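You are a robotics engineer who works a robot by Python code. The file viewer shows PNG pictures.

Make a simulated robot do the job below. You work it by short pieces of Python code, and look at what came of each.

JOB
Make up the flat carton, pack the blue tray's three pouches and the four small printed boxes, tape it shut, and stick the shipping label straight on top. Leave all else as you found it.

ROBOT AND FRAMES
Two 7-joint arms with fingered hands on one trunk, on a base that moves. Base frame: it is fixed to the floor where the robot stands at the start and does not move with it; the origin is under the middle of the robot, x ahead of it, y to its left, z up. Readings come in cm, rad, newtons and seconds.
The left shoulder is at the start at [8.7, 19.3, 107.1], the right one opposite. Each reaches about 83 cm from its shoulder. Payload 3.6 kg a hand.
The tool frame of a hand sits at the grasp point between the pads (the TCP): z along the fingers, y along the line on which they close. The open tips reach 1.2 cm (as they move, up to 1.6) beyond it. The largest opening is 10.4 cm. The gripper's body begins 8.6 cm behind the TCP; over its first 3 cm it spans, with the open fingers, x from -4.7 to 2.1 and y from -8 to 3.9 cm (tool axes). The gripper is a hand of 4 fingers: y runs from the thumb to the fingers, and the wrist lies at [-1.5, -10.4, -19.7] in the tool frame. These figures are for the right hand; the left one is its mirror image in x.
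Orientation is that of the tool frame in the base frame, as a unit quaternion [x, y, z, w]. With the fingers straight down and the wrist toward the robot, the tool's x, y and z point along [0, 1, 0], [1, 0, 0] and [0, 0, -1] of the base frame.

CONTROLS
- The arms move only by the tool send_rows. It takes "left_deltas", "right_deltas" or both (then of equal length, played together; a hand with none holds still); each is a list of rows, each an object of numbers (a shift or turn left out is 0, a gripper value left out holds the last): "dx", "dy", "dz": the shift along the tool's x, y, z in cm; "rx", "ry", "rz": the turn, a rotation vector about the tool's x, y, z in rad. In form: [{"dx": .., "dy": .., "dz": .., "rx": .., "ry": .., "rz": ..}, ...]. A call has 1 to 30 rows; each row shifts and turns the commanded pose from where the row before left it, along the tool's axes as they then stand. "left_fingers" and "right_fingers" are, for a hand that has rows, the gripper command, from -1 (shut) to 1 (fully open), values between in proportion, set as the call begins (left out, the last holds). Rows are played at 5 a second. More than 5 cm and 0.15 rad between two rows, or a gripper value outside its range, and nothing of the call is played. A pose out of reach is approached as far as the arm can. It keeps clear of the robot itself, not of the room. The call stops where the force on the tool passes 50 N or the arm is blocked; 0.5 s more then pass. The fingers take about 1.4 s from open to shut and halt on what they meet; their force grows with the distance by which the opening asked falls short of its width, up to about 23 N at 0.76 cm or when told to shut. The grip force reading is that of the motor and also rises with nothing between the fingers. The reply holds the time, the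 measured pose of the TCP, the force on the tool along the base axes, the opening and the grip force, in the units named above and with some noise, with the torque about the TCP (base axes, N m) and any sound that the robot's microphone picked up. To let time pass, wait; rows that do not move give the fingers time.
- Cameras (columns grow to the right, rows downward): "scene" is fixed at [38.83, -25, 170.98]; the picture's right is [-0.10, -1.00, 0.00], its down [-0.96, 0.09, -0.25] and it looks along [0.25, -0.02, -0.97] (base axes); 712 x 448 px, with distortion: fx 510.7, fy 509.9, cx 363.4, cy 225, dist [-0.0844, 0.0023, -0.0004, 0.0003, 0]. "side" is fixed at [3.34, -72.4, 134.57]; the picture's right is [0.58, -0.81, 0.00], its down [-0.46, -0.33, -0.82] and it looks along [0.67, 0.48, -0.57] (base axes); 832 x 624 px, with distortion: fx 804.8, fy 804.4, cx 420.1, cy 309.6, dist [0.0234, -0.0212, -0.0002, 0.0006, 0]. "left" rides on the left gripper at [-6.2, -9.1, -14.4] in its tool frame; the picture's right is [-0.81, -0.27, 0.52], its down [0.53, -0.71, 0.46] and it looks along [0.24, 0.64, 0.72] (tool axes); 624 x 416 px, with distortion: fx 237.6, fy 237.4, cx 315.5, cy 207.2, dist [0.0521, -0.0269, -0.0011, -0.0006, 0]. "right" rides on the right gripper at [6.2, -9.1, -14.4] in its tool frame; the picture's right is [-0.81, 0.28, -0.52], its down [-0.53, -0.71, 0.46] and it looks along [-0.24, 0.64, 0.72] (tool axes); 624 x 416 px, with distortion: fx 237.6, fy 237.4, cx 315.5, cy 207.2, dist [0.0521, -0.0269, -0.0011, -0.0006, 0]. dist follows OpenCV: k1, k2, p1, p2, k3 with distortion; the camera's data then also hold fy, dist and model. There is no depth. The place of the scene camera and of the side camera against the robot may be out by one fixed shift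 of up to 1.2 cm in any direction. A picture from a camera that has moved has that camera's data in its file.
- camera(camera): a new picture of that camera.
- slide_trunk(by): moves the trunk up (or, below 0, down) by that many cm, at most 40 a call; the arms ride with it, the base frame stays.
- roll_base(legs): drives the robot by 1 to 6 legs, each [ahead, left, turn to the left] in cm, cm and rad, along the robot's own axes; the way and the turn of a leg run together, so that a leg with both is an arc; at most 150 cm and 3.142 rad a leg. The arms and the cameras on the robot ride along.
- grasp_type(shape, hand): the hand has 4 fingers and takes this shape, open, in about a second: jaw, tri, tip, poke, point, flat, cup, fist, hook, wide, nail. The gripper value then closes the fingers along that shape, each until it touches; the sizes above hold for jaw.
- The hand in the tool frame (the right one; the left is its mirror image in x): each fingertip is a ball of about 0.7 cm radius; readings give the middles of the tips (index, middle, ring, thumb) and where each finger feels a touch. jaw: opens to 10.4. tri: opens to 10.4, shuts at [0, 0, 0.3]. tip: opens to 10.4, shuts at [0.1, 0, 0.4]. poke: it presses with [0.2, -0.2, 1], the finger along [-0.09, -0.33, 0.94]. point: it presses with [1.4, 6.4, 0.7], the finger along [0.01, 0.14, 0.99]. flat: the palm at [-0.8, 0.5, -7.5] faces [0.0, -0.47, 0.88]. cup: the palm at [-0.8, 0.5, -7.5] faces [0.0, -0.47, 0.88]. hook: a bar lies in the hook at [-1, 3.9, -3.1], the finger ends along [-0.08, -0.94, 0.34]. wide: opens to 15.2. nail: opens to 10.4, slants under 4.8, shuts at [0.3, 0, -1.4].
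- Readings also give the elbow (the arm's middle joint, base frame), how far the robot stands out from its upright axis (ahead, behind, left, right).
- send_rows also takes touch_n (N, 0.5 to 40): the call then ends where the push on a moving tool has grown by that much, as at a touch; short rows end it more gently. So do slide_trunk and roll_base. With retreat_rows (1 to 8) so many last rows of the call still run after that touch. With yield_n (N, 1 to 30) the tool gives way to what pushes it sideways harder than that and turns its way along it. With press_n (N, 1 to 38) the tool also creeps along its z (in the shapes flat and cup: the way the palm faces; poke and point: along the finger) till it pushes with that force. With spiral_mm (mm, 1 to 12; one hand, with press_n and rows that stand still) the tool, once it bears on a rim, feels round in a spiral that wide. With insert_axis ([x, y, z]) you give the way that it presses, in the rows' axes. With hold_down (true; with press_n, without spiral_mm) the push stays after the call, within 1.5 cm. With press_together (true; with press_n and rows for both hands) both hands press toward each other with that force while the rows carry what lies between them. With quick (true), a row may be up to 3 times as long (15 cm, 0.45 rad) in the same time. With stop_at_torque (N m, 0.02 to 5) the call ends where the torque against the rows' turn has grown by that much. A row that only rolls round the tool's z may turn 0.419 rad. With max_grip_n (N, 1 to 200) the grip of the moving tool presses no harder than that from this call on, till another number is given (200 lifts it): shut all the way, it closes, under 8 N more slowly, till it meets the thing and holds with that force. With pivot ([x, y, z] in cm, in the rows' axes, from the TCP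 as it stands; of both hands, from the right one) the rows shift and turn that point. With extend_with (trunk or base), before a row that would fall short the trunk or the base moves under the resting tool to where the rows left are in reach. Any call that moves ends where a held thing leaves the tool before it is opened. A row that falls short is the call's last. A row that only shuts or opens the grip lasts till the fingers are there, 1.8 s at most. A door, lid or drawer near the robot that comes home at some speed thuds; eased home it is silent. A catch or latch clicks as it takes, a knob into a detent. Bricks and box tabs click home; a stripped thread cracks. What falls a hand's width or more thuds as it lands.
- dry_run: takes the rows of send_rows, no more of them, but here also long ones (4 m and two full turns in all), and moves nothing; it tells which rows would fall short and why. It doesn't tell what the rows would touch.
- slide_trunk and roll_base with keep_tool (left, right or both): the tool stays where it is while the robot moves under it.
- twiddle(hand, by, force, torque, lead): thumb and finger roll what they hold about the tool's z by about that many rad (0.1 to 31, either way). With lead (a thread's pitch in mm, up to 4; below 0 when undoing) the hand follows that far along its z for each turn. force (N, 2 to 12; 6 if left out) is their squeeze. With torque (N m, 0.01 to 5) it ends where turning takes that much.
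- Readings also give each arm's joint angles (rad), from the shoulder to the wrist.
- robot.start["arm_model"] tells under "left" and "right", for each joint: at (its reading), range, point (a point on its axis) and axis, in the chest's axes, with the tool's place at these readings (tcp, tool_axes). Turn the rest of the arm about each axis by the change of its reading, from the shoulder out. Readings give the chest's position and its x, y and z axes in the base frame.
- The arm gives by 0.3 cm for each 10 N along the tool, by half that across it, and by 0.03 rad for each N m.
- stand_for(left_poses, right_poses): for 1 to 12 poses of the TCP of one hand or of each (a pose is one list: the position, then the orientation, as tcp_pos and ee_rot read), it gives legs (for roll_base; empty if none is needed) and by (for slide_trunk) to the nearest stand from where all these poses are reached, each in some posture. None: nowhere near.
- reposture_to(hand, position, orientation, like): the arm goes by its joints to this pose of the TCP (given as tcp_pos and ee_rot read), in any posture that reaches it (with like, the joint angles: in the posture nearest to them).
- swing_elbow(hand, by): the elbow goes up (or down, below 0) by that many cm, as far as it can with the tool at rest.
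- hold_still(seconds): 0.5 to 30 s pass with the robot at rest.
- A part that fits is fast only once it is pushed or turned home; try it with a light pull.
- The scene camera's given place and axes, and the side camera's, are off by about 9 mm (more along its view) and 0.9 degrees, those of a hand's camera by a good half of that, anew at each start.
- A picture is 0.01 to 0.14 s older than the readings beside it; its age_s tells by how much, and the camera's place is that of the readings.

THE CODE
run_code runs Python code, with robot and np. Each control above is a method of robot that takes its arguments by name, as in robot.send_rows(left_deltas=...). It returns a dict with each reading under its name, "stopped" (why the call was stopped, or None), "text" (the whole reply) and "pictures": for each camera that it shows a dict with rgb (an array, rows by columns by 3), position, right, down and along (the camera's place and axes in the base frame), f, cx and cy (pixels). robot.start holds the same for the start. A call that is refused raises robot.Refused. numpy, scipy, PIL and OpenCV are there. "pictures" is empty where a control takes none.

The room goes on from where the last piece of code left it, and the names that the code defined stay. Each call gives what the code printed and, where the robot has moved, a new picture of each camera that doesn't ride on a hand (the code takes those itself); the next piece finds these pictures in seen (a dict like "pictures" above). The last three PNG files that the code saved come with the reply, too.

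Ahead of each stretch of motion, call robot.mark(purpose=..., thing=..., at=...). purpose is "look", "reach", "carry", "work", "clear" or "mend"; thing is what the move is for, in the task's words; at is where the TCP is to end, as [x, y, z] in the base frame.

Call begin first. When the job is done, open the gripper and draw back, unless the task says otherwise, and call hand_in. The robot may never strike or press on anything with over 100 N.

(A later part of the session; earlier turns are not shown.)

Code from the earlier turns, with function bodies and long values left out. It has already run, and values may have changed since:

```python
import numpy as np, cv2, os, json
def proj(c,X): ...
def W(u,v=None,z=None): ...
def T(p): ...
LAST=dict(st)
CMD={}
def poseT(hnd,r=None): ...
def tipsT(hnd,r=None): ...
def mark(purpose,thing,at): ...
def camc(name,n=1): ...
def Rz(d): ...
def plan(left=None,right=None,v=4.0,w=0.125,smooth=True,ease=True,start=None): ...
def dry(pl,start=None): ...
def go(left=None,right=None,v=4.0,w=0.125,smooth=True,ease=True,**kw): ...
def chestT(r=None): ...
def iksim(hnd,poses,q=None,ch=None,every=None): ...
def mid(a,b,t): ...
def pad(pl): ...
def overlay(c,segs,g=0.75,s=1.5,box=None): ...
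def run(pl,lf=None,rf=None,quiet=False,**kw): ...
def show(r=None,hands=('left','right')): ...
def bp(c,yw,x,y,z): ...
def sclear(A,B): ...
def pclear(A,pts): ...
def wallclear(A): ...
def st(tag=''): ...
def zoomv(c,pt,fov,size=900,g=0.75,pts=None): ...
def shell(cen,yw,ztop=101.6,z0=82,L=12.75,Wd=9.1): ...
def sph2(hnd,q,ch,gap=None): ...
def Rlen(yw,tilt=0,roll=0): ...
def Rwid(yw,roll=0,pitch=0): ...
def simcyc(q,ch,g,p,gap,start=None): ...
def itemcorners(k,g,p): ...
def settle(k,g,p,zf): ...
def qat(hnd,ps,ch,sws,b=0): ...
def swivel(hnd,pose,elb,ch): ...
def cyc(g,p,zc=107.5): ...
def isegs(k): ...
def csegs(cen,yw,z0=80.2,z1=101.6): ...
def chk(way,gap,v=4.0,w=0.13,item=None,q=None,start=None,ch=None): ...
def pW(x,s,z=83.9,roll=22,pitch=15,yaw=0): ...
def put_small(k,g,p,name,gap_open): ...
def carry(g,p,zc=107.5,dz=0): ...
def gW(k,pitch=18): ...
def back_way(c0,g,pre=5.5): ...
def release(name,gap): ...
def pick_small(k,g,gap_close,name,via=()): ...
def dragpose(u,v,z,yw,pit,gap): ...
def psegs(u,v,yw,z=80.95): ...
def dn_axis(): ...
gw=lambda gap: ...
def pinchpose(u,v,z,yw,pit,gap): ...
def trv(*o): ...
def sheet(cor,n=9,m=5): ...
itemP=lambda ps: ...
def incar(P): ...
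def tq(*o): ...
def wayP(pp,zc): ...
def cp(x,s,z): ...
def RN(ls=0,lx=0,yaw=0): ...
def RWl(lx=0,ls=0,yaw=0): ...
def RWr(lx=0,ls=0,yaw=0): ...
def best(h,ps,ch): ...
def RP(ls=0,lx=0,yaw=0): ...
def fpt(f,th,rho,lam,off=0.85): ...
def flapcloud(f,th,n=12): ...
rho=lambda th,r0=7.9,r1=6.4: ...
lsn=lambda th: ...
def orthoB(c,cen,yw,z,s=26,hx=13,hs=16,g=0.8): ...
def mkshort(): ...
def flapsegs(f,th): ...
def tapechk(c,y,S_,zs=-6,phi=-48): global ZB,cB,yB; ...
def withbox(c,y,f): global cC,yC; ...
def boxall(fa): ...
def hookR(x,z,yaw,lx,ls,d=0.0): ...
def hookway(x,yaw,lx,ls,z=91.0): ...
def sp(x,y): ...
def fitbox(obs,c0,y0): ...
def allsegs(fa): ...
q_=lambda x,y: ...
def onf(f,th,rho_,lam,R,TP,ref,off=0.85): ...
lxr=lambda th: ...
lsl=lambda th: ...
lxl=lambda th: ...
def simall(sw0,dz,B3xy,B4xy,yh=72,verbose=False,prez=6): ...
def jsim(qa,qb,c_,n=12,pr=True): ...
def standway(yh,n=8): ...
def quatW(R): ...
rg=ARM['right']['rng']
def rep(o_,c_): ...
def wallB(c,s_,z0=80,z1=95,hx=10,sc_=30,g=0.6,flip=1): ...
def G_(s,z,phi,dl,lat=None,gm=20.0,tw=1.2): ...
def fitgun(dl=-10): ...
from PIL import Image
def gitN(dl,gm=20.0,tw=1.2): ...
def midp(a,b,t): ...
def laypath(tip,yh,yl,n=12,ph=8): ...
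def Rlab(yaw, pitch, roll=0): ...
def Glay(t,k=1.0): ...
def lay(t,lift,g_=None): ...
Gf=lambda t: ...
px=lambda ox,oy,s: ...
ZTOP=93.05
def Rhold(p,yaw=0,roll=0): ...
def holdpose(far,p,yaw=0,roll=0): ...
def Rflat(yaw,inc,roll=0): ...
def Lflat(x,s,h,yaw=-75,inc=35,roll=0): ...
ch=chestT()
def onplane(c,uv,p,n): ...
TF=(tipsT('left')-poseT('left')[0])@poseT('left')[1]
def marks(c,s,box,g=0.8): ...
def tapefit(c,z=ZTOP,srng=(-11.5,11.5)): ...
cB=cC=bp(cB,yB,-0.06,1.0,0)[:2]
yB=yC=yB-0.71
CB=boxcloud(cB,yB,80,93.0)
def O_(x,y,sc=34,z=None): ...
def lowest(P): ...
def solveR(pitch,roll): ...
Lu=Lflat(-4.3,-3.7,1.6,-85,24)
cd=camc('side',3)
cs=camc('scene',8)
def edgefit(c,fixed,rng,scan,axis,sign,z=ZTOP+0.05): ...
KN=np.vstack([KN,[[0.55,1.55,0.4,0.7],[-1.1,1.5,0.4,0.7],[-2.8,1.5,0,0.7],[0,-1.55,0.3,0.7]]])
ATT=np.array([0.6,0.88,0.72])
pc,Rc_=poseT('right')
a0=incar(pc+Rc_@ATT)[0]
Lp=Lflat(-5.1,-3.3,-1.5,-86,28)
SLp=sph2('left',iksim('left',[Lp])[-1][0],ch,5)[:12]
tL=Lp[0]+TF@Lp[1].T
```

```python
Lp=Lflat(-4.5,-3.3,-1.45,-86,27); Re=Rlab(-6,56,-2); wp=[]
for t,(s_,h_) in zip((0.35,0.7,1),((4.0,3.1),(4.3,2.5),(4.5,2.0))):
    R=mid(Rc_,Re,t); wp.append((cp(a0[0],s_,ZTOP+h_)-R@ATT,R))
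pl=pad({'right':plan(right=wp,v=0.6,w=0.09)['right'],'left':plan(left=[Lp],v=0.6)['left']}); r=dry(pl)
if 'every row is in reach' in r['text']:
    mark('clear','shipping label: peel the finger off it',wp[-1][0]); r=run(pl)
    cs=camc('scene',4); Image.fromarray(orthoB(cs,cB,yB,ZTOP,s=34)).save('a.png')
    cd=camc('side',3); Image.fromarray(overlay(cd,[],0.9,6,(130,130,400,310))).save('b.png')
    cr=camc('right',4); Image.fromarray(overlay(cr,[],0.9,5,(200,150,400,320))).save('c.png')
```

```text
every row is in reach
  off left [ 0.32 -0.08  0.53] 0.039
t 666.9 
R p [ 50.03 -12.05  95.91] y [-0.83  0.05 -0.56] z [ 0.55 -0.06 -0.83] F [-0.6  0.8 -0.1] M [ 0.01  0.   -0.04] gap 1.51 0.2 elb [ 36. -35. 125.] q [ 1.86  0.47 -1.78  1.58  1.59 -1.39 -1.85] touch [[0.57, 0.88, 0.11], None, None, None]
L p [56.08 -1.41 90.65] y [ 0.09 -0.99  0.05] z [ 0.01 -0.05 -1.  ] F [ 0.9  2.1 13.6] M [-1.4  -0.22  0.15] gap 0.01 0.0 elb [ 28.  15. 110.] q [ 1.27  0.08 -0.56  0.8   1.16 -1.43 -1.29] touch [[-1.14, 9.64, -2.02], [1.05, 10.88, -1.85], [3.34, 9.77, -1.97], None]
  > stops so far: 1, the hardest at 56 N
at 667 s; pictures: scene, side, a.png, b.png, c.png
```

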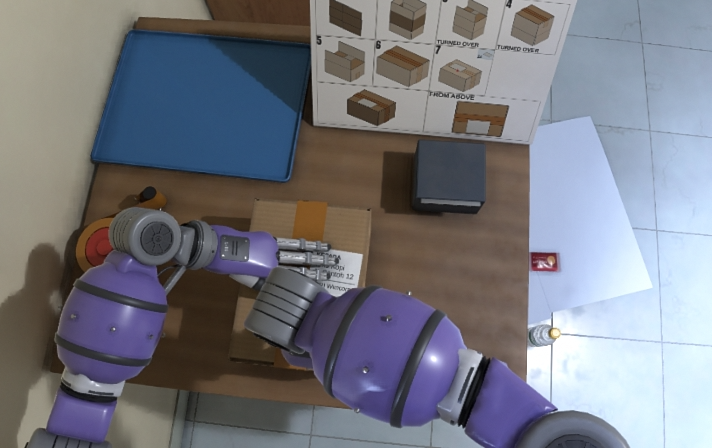

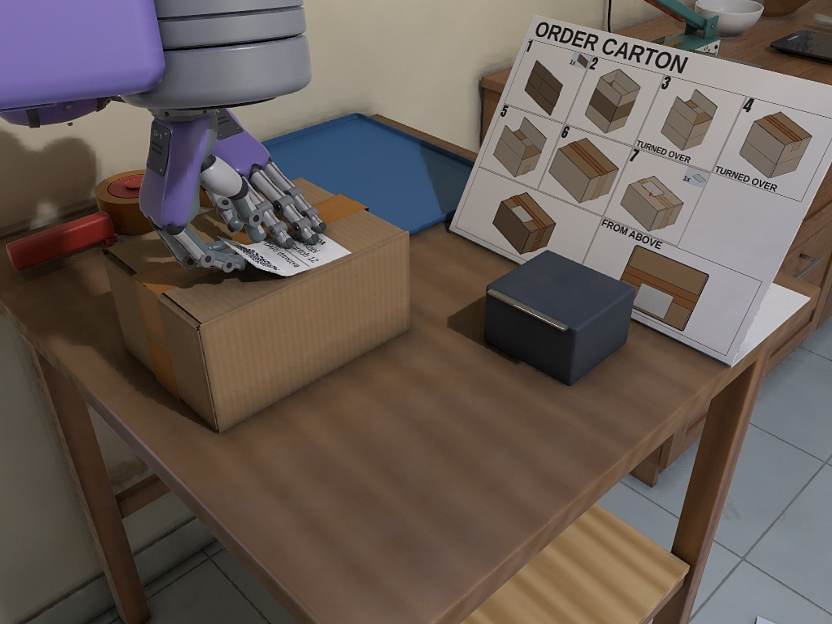

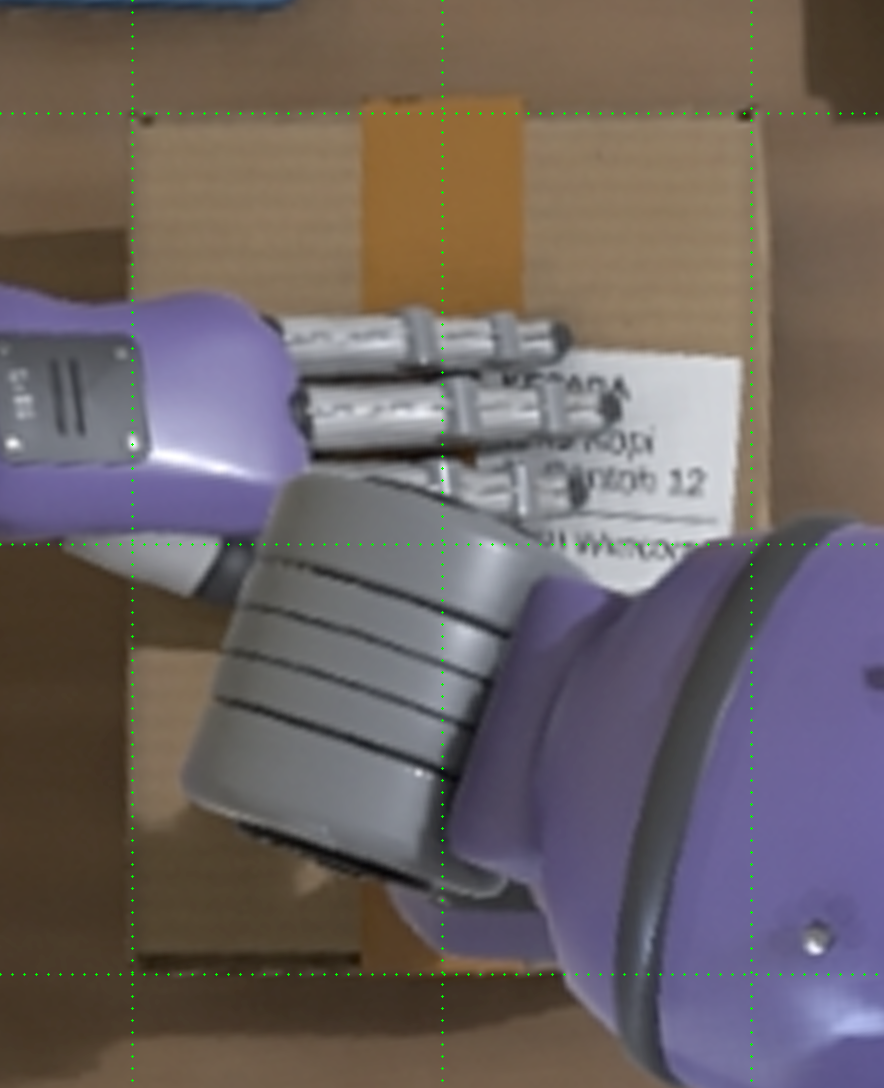

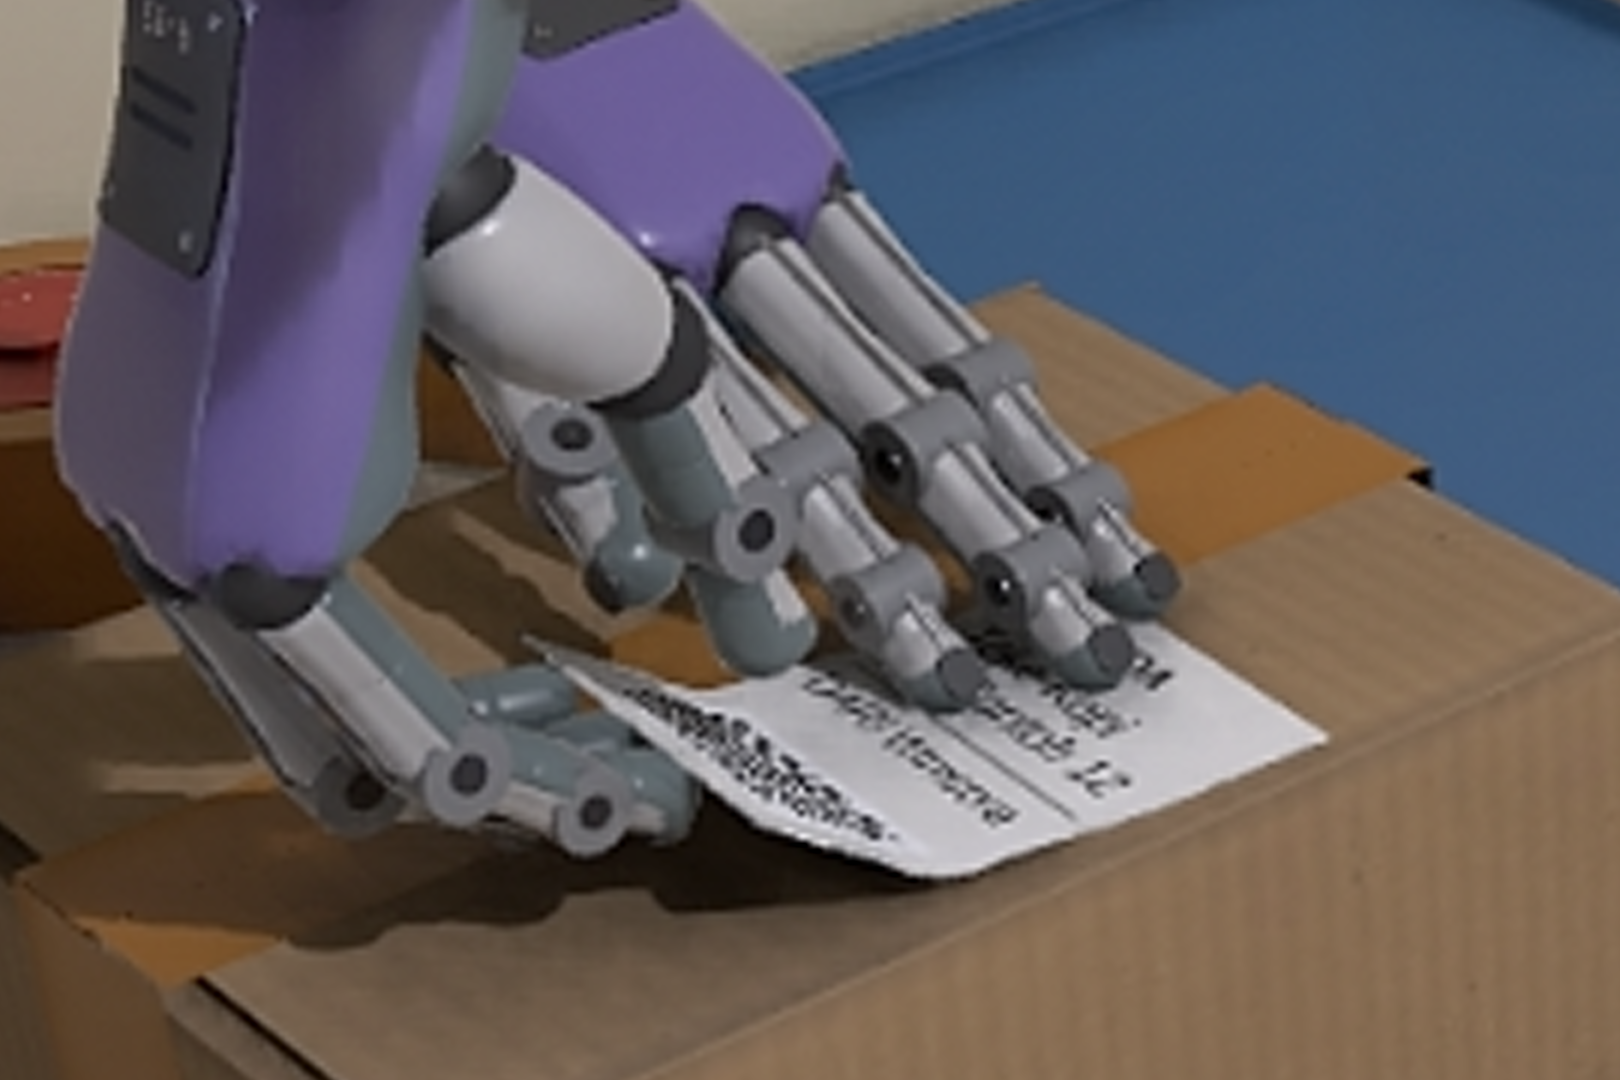

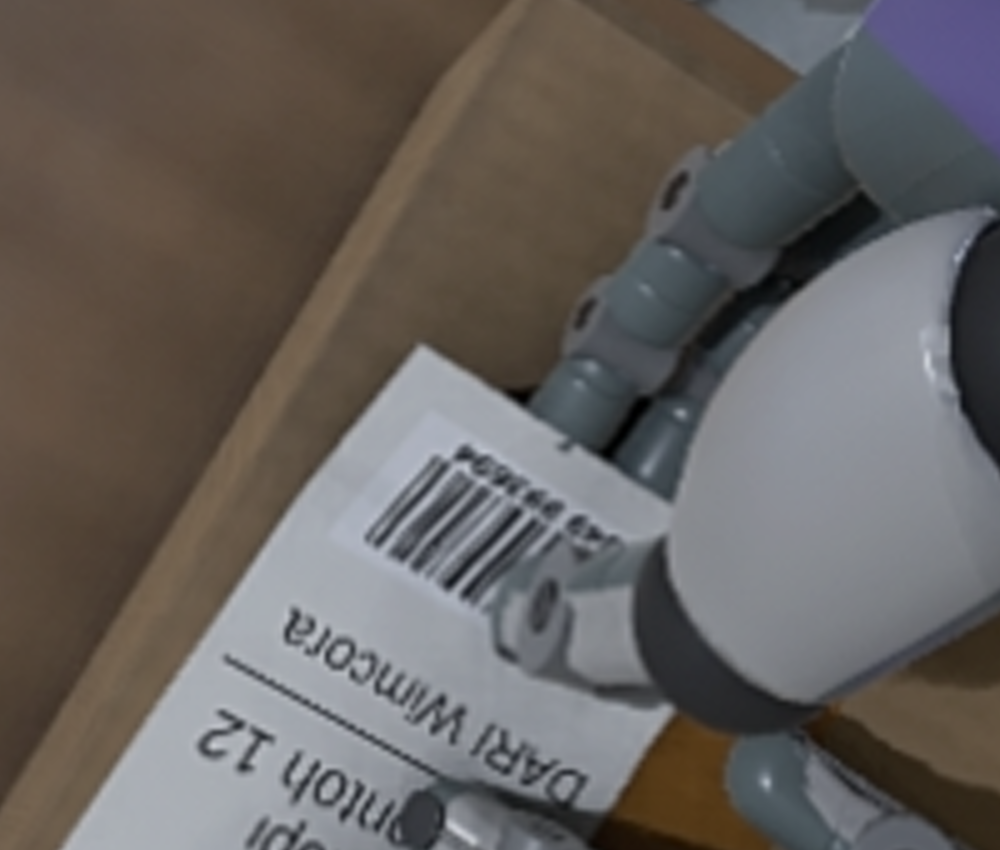

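```python
pc,Rc_=CMD['right']; sdir=Rz(yB)@[0,1,0.]
e=(pc+4*sdir+[0,0,0.1],Rc_)
mark('clear','shipping label: peel the finger off it',e[0]); r=go(right=[e],v=0.35,ease=False,touch_n=8); show(LAST,('left',))
cd=camc('side',3); Image.fromarray(overlay(cd,[],0.9,6,(130,130,400,310))).save('b.png')
cr=camc('right',4); Image.fromarray(overlay(cr,[],0.9,5,(160,150,400,340))).save('c.png')
```

```text
t 669.7 
R p [ 45.91 -12.    96.14] y [-0.83  0.05 -0.56] z [ 0.56 -0.06 -0.83] F [ 0.3 -0.7 -0.1] M [-0.02  0.01  0.01] gap 1.36 0.0 elb [ 35. -37. 125.] q [ 1.88  0.51 -1.8   1.76  1.57 -1.37 -1.72] touch 
  > stops so far: 1, the hardest at 56 N
t 669.7 
L p [56.06 -1.49 90.71] y [ 0.09 -0.99  0.06] z [ 0.01 -0.06 -1.  ] F [ 0.4 -1.9 14.5] M [-1.46 -0.24  0.14] gap 9.61 0.1 elb [ 28.  15. 110.] q [ 1.27  0.08 -0.56  0.8   1.17 -1.43 -1.28] touch [[-1.24, 9.44, -1.88], [1.13, 10.7, -1.65], None, None]
  > stops so far: 1, the hardest at 56 N
at 670 s; pictures: scene, side, b.png, c.png
```

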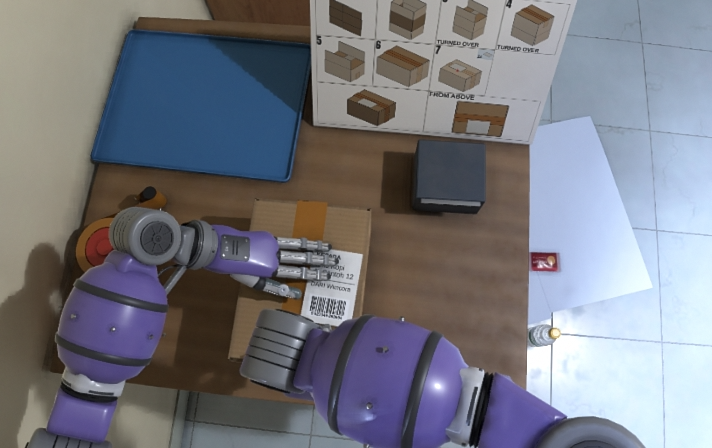

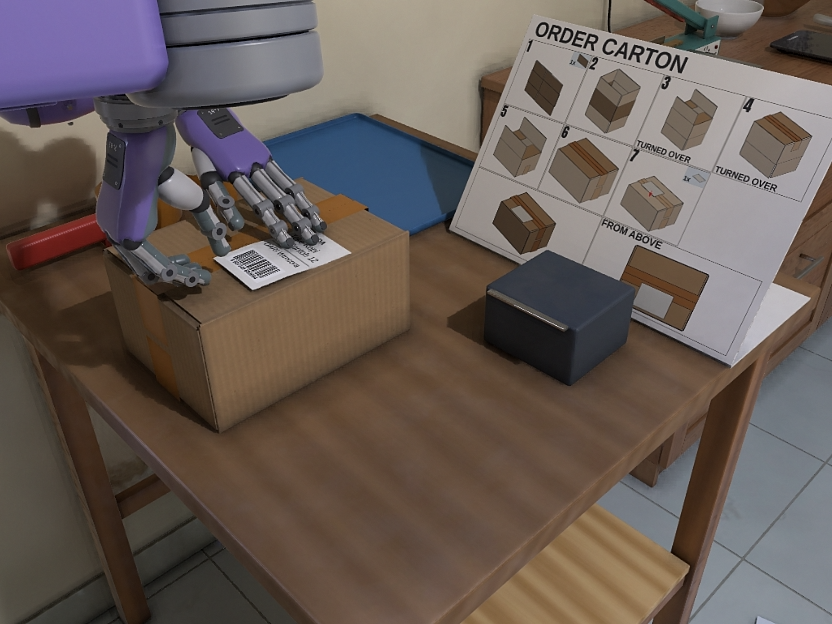

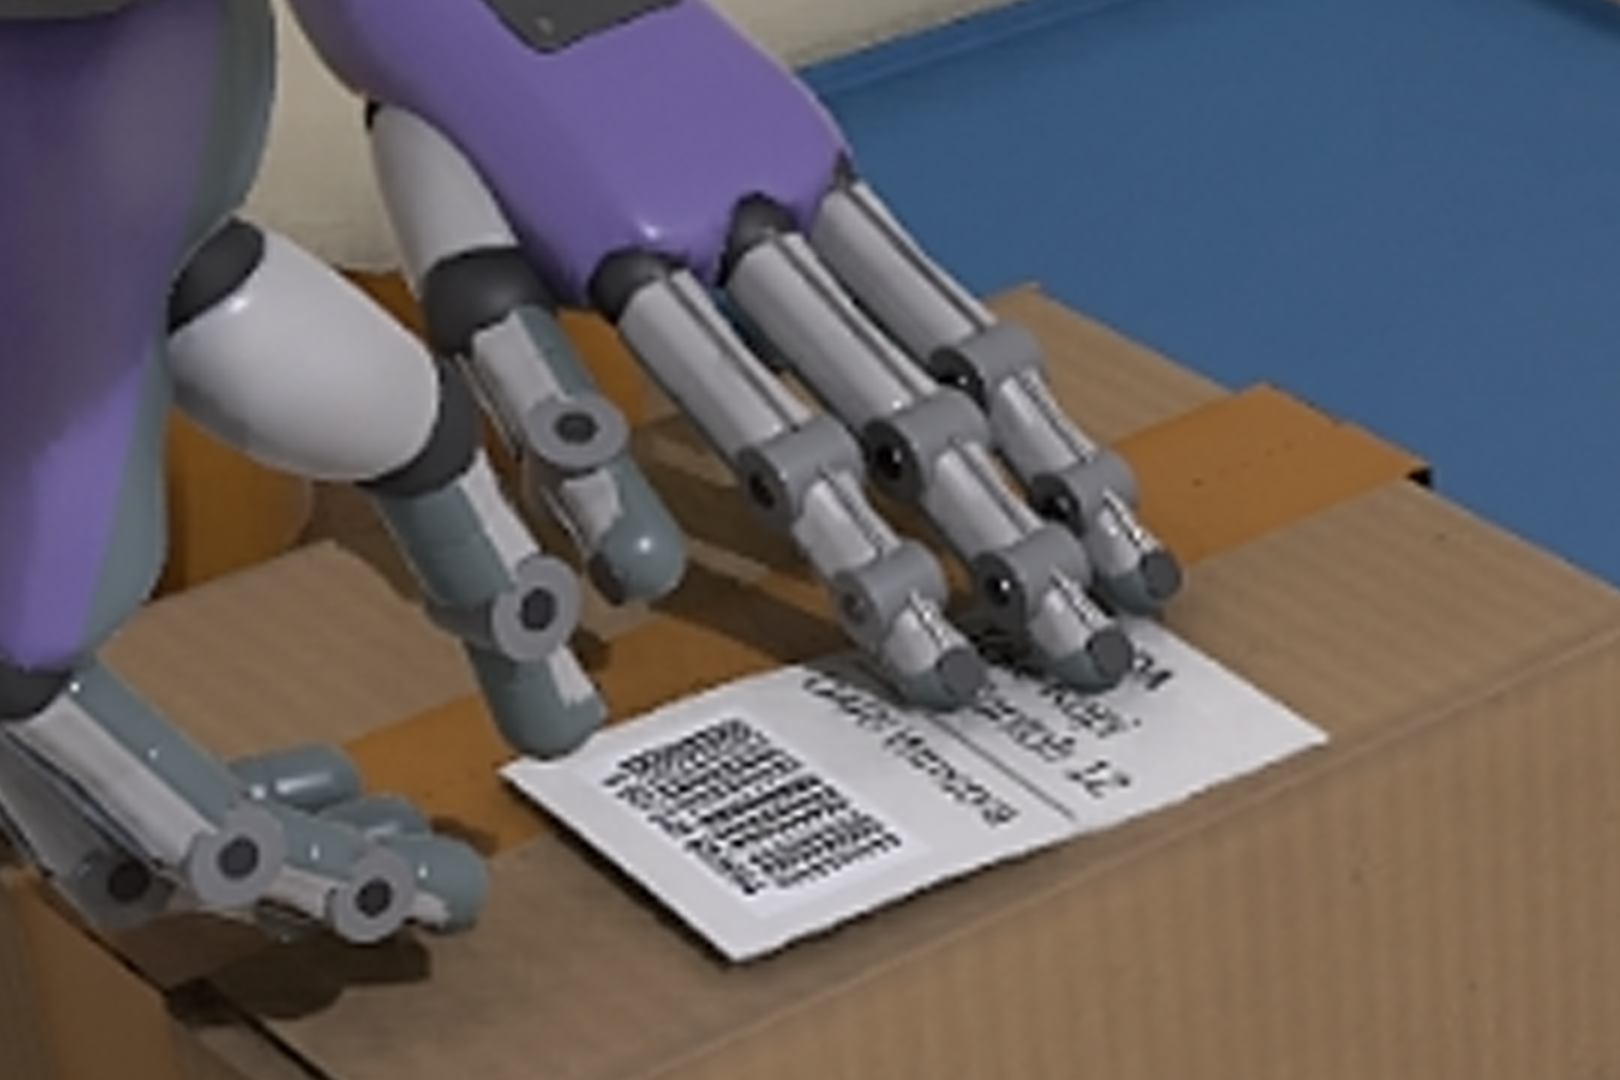

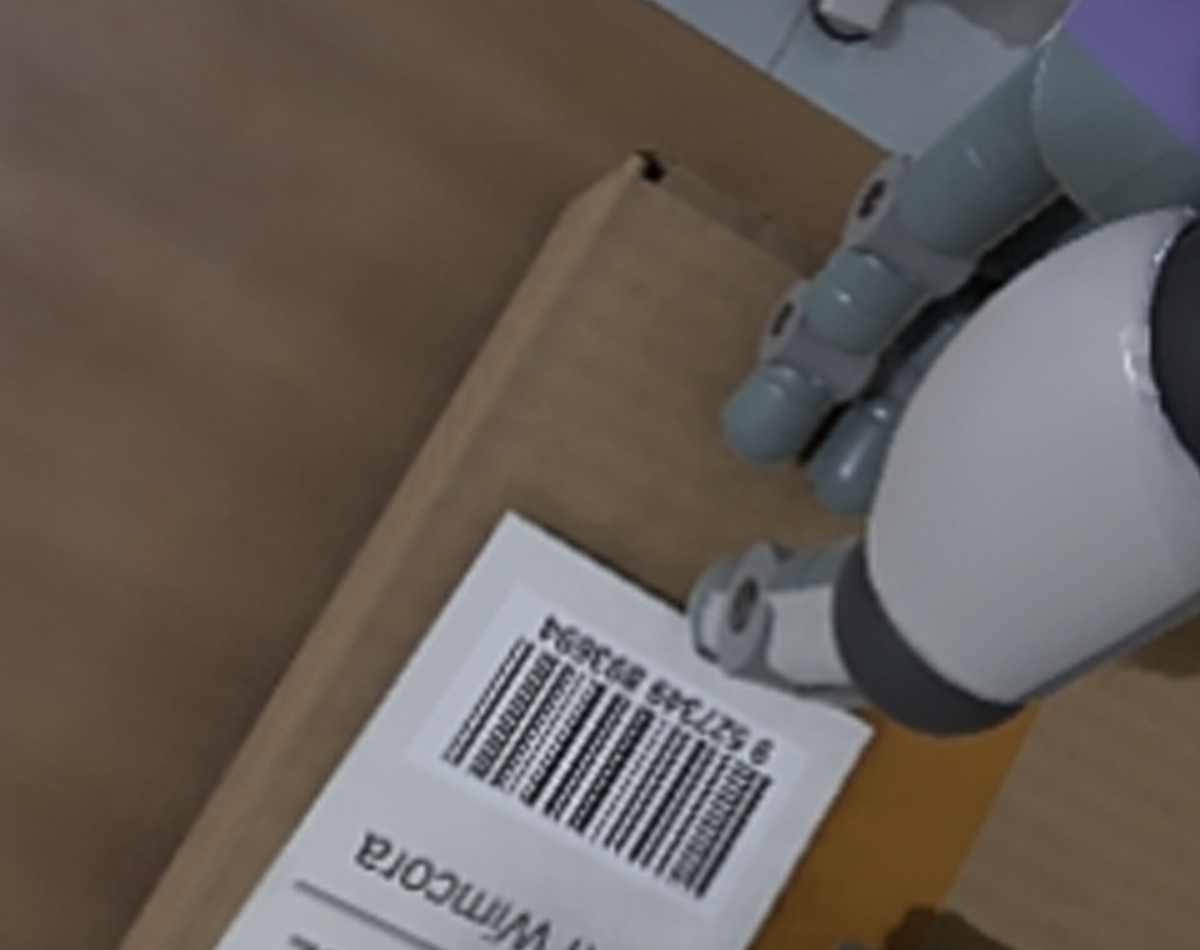

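```python
pc,Rc_=CMD['right']; Rend=Rlab(8,48,0)
wr=[(pc+[-1.5,-2.5,3.5],Rc_),(np.array([40,-33,103.]),Rend)]
pR=plan(right=wr,v=3.5,w=0.1)['right']
def dab(start,x,s,yaw=-84,inc=24,depth=-1.45,fromxy=None):
    pts=([Lflat(*fromxy,0.9,yaw,inc)] if fromxy else [])+[Lflat(x,s,1.1,yaw,inc)]
    a=plan(left=pts,start={'left':start},v=1.6,ease=False)['left']; e=Lflat(x,s,depth,yaw,inc)
    return a+[Lflat(x,s,0.2,yaw,inc),Lflat(x,s,-0.7,yaw,inc),e,e,e]
pL=[CMD['left']]*3+dab(CMD['left'],-4.3,3.0,fromxy=(-4.5,-3.3))
pl=pad({'left':pL,'right':pR}); oL=iksim('left',pl['left']); oR=iksim('right',pl['right']); SR=[sph2('right',k[0],ch,6) for k in oR]
print('tips-right',[round(float(pclear(A,p+TF@R.T)),1) for A,(p,R) in zip(SR,pl['left'])],'car',[round(float(pclear(A,CB)),1) for A in SR],oR[-1][0],oR[-1][2].round(0),oL[-1][0],oL[-1][2].round(0))
r=dry(pl)
if 'every row is in reach' in r['text']:
    mark('work','shipping label: press it on',pL[-1][0]); r=run(pl,rf=1.0)
    cs=camc('scene',4); Image.fromarray(orthoB(cs,cB,yB,ZTOP,s=34)).save('a.png')
    cd=camc('side',3); Image.fromarray(overlay(cd,[],0.9,6,(130,130,400,310))).save('b.png')
```

```text
tips-right [7.1, 10.2, 12.9, 14.8, 16.4, 18.5, 20.7, 22.8, 23.4, 23.6, 23.8, 24.0, 24.0, 24.0] car [1.9, 3.8, 4.7, 5.5, 7.2, 9.7, 12.4, 15.3, 16.4, 16.4, 16.4, 16.4, 16.4, 16.4] [ 2.07  1.37 -1.82  2.31  1.48 -1.44 -2.23] [ 18. -56. 127.] [ 1.01  0.23 -0.55  1.31  1.15 -1.47 -1.06] [ 22.  19. 104.]
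every row is in reach
t 673.7 
L p [49.3  -1.22 90.  ] y [ 0.11 -0.99  0.1 ] z [ 0.01 -0.1  -1.  ] F [-0.3  2.8 13. ] M [-1.2  -0.26  0.  ] gap 0.0 0.1 elb [ 22.  20. 104.] q [ 1.01  0.25 -0.55  1.32  1.19 -1.45 -1.05] touch [[-1.19, 9.8, -2.05], [1.07, 10.8, -1.94], [3.29, 9.81, -1.96], None]
R p [ 39.98 -33.12 103.07] y [-0.74 -0.1  -0.67] z [ 0.66  0.1  -0.74] F [ 0.1 -0.  -0. ] M [-0.02  0.03  0.  ] gap 10.32 0.1 elb [ 18. -56. 127.] q [ 2.03  1.37 -1.77  2.31  1.48 -1.45 -2.23] touch 
  > stops so far: 1, the hardest at 56 N
at 674 s; pictures: scene, side, a.png, b.png
```

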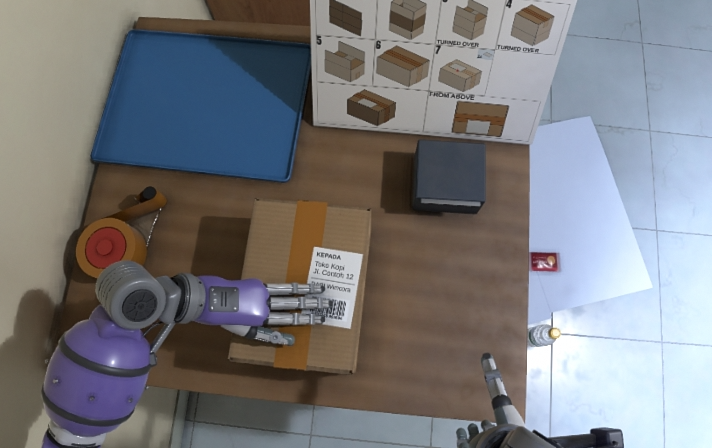

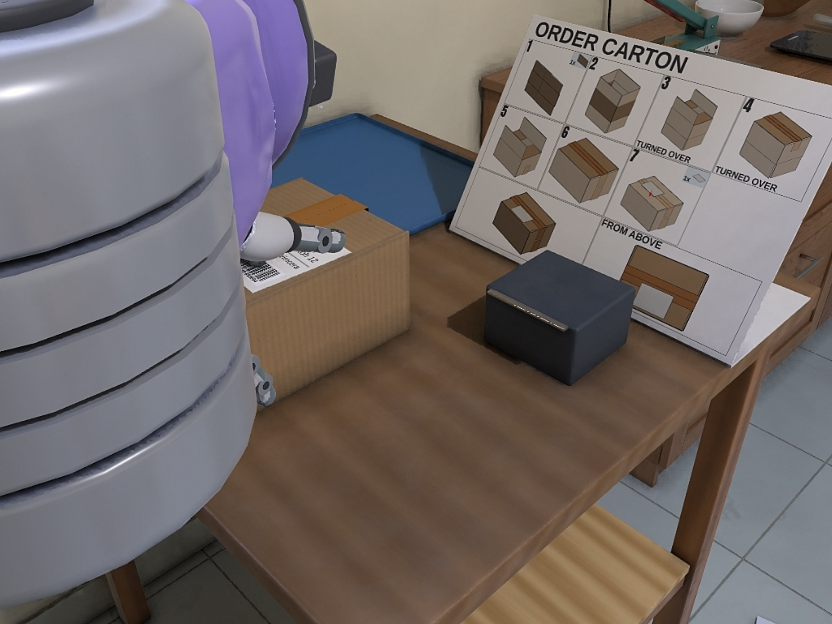

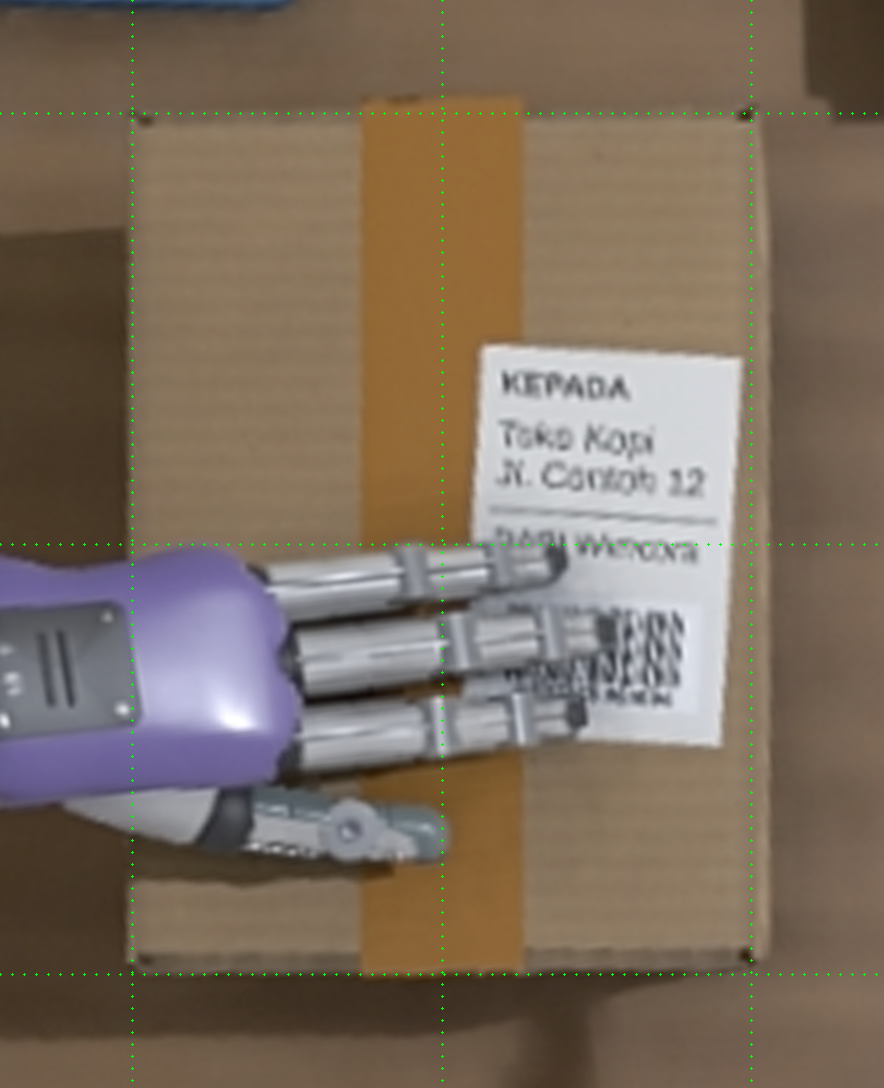

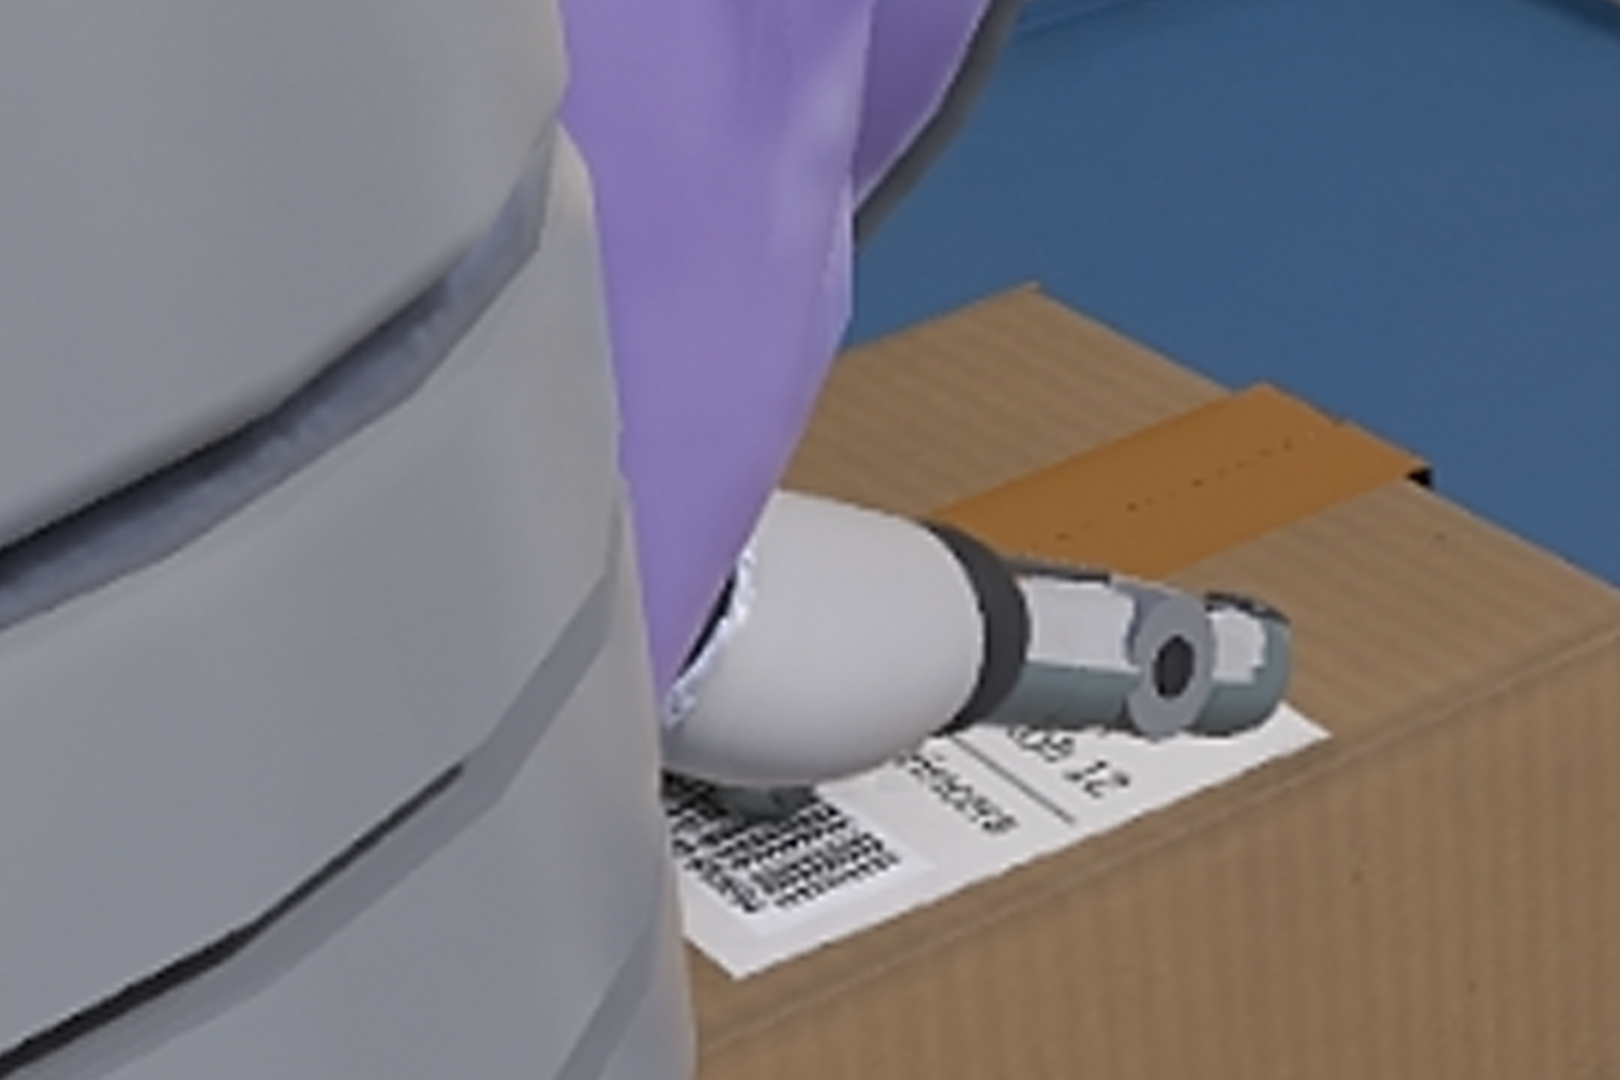

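```python
cur=(-4.3,3.0); seq=[(-7.3,3.1),(-7.8,-3.0),(-2.8,-3.0),(-2.1,3.1)]
pls=[]; st_=CMD['left']
for xy in seq:
    d=dab(st_,*xy,fromxy=cur); pls.append(d); st_=d[-1]; cur=xy
allp=sum(pls,[]); oL=iksim('left',allp); print(len(allp),max(k[1] for k in oL),min(k[0][3] for k in oL))
r=dry({'left':allp})
if 'every row is in reach' in r['text']:
    mark('work','shipping label: press its edges on',allp[-1][0])
    for d in pls:
        r=run({'left':d},quiet=True); print(T(r.get('left_mean force',r['left_force'])).round(1),[t is not None for t in r.get('left_touch',[])],incar(tipsT('left'))[:3].round(1).tolist(),[l for l in r['text'].split('\n') if 'heard' in l])
        if r['bad']: break
    cs=camc('scene',4); Image.fromarray(orthoB(cs,cB,yB,ZTOP,s=34)).save('a.png')
```

```text
41 8.74591831709317e-14 0.8722493637331913
every row is in reach
[-1.1  3.2 12.4] [True, True, True, False] [[-6.7, 5.2, 93.6], [-7.5, 2.6, 93.4], [-6.2, 0.8, 93.5]] []
[-0.8  3.4 12.3] [True, True, True, False] [[-7.1, -1.0, 93.4], [-7.8, -3.4, 93.4], [-6.4, -5.4, 93.5]] []
[-1.   4.1 12.2] [True, True, True, False] [[-1.9, -0.9, 93.5], [-2.8, -3.3, 93.4], [-1.4, -5.4, 93.5]] []
  off left [ 0.25 -0.14  0.47] 0.031
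[-1.6  4.3 11.6] [True, True, True, False] [[-1.5, 5.2, 93.5], [-2.4, 2.8, 93.6], [-0.9, 0.7, 93.6]] []
at 684 s; pictures: scene, side, a.png
```

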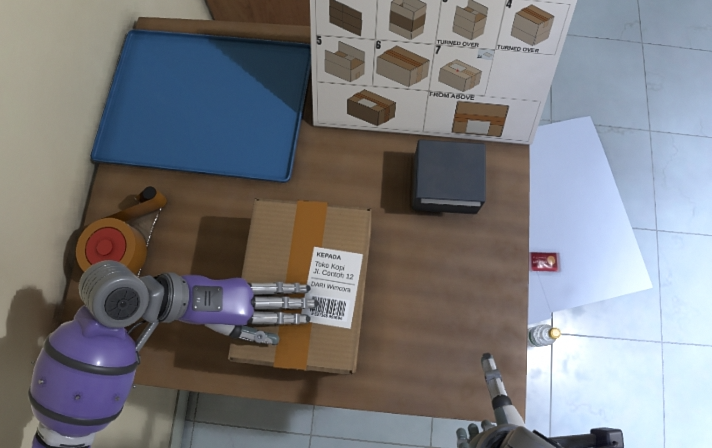

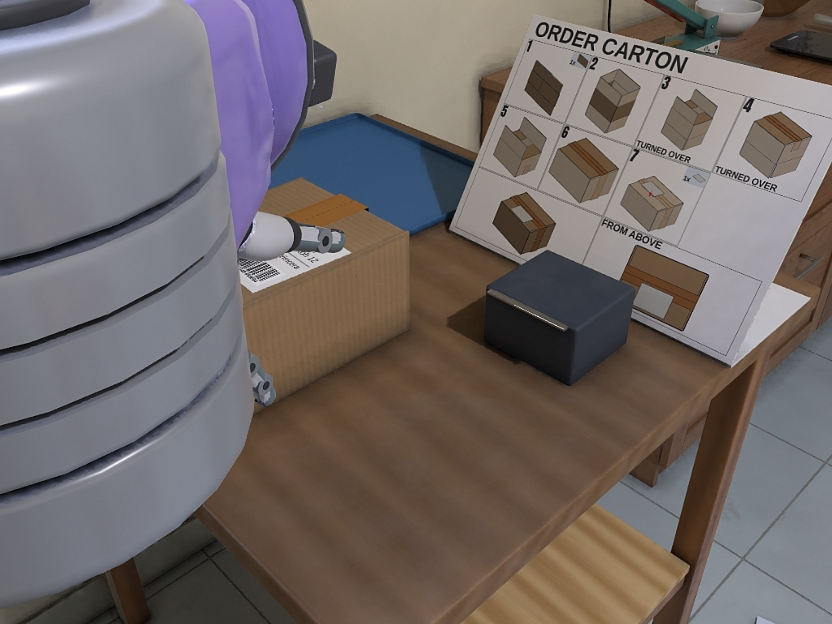

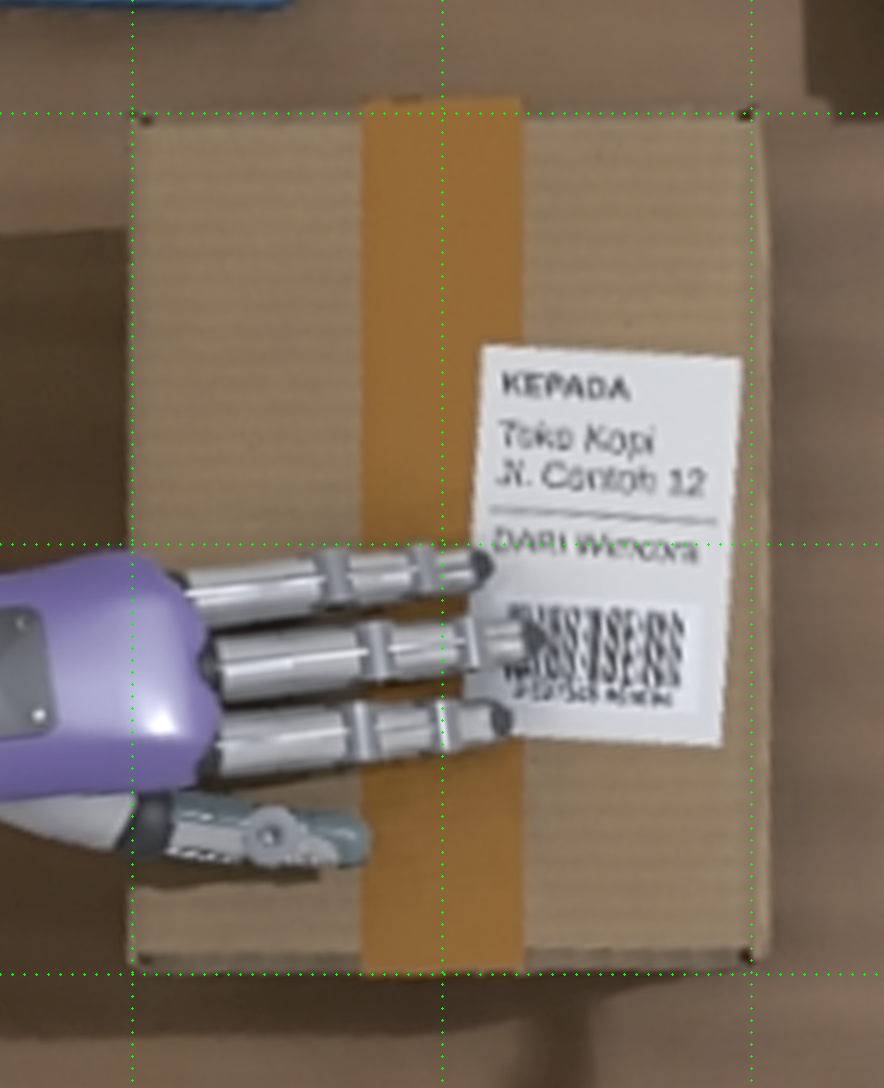

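```python
import inspect
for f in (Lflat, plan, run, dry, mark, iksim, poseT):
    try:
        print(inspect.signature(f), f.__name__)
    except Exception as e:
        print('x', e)
print(poseT('left'))
print(Lflat(-2.1,3.1,-1.45,-84,24))
print(Lflat(-2.1,3.1,2,-84,24))
print(type(LAST), list(LAST.keys()) if hasattr(LAST,'keys') else None)
```

```text
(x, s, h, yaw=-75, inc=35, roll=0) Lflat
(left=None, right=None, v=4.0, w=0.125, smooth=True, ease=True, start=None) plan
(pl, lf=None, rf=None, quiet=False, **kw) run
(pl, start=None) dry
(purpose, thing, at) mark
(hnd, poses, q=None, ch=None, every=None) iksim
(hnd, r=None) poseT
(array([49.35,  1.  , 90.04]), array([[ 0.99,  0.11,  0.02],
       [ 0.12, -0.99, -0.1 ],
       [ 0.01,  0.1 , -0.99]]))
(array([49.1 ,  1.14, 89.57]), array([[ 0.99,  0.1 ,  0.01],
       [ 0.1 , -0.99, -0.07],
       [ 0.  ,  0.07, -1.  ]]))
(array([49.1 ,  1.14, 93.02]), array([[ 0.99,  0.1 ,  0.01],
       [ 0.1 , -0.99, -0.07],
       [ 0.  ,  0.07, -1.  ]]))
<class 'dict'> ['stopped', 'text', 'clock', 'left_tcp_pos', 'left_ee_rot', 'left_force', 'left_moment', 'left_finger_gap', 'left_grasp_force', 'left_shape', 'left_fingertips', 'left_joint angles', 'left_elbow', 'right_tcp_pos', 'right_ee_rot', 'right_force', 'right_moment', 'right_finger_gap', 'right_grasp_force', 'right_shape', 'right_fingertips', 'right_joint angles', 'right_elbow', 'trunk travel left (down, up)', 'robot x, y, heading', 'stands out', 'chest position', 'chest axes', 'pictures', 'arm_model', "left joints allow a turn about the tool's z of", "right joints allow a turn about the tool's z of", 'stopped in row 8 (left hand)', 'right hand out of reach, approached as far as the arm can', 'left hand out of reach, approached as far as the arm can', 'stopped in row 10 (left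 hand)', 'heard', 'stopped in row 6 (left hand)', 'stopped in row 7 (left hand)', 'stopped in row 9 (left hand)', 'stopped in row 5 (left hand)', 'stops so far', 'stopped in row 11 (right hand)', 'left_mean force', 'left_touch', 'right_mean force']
at 684 s; pictures: none, as the robot has not moved
```

```python
p1=Lflat(-2.1,3.1,2.5,-84,24)
R=p1[1]
p2=(np.array([45.,2.5,99.]),R)
p3=(np.array([35.,6.,103.]),R)
pl=plan(left=[p1,p2,p3],v=3.0)
print(dry(pl))
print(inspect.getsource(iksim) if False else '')
res=iksim('left',[p1,p2,p3])
print(res)
```

```text
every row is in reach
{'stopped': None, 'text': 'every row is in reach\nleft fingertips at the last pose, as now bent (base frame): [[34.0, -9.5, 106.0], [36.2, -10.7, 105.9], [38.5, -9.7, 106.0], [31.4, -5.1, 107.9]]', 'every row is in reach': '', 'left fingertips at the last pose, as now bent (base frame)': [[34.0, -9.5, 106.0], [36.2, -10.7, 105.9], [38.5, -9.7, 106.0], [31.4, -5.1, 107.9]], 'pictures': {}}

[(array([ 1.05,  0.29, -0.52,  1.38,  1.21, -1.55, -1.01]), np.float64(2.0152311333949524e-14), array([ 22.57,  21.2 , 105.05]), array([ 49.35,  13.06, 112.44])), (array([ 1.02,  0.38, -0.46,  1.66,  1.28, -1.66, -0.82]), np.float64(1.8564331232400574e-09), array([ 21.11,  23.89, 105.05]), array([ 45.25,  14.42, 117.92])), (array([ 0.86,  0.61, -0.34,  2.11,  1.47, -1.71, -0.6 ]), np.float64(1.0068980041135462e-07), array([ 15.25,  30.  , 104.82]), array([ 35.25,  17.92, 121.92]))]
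at 684 s; pictures: scene, side
```

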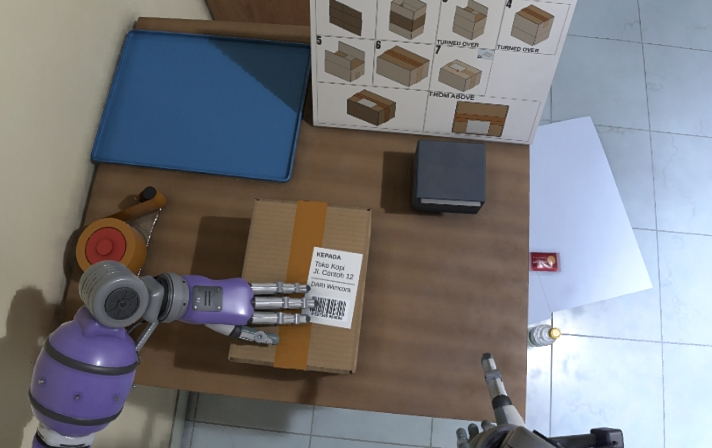

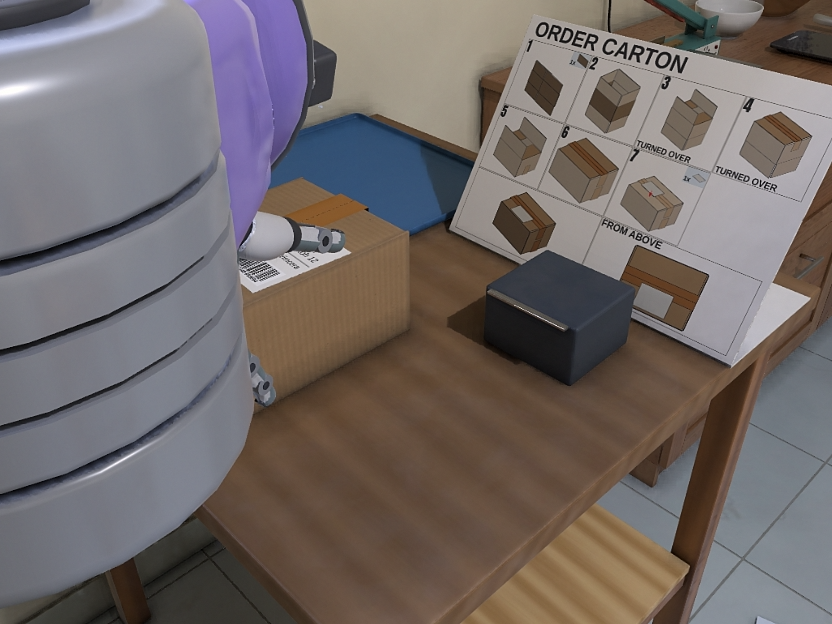

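```python
p3=(np.array([39.,4.,103.]),R)
res=iksim('left',[p1,p2,p3])
for r_ in res:
    print(np.round(r_[2],1), wallclear(sph2('left',r_[0],chestT(),5)))
from PIL import Image
a=robot.start['pictures']['scene']['rgb']
b=seen['scene']['rgb']
Image.fromarray(np.vstack([a,b]).astype(np.uint8)).save('a.png')
```

```text
[ 22.6  21.2 105.1] 10.824431124891916
[ 21.1  23.9 105. ] 8.173630053846402
[ 18.6  27.6 105.4] 4.518596093666353
at 684 s; pictures: a.png
```

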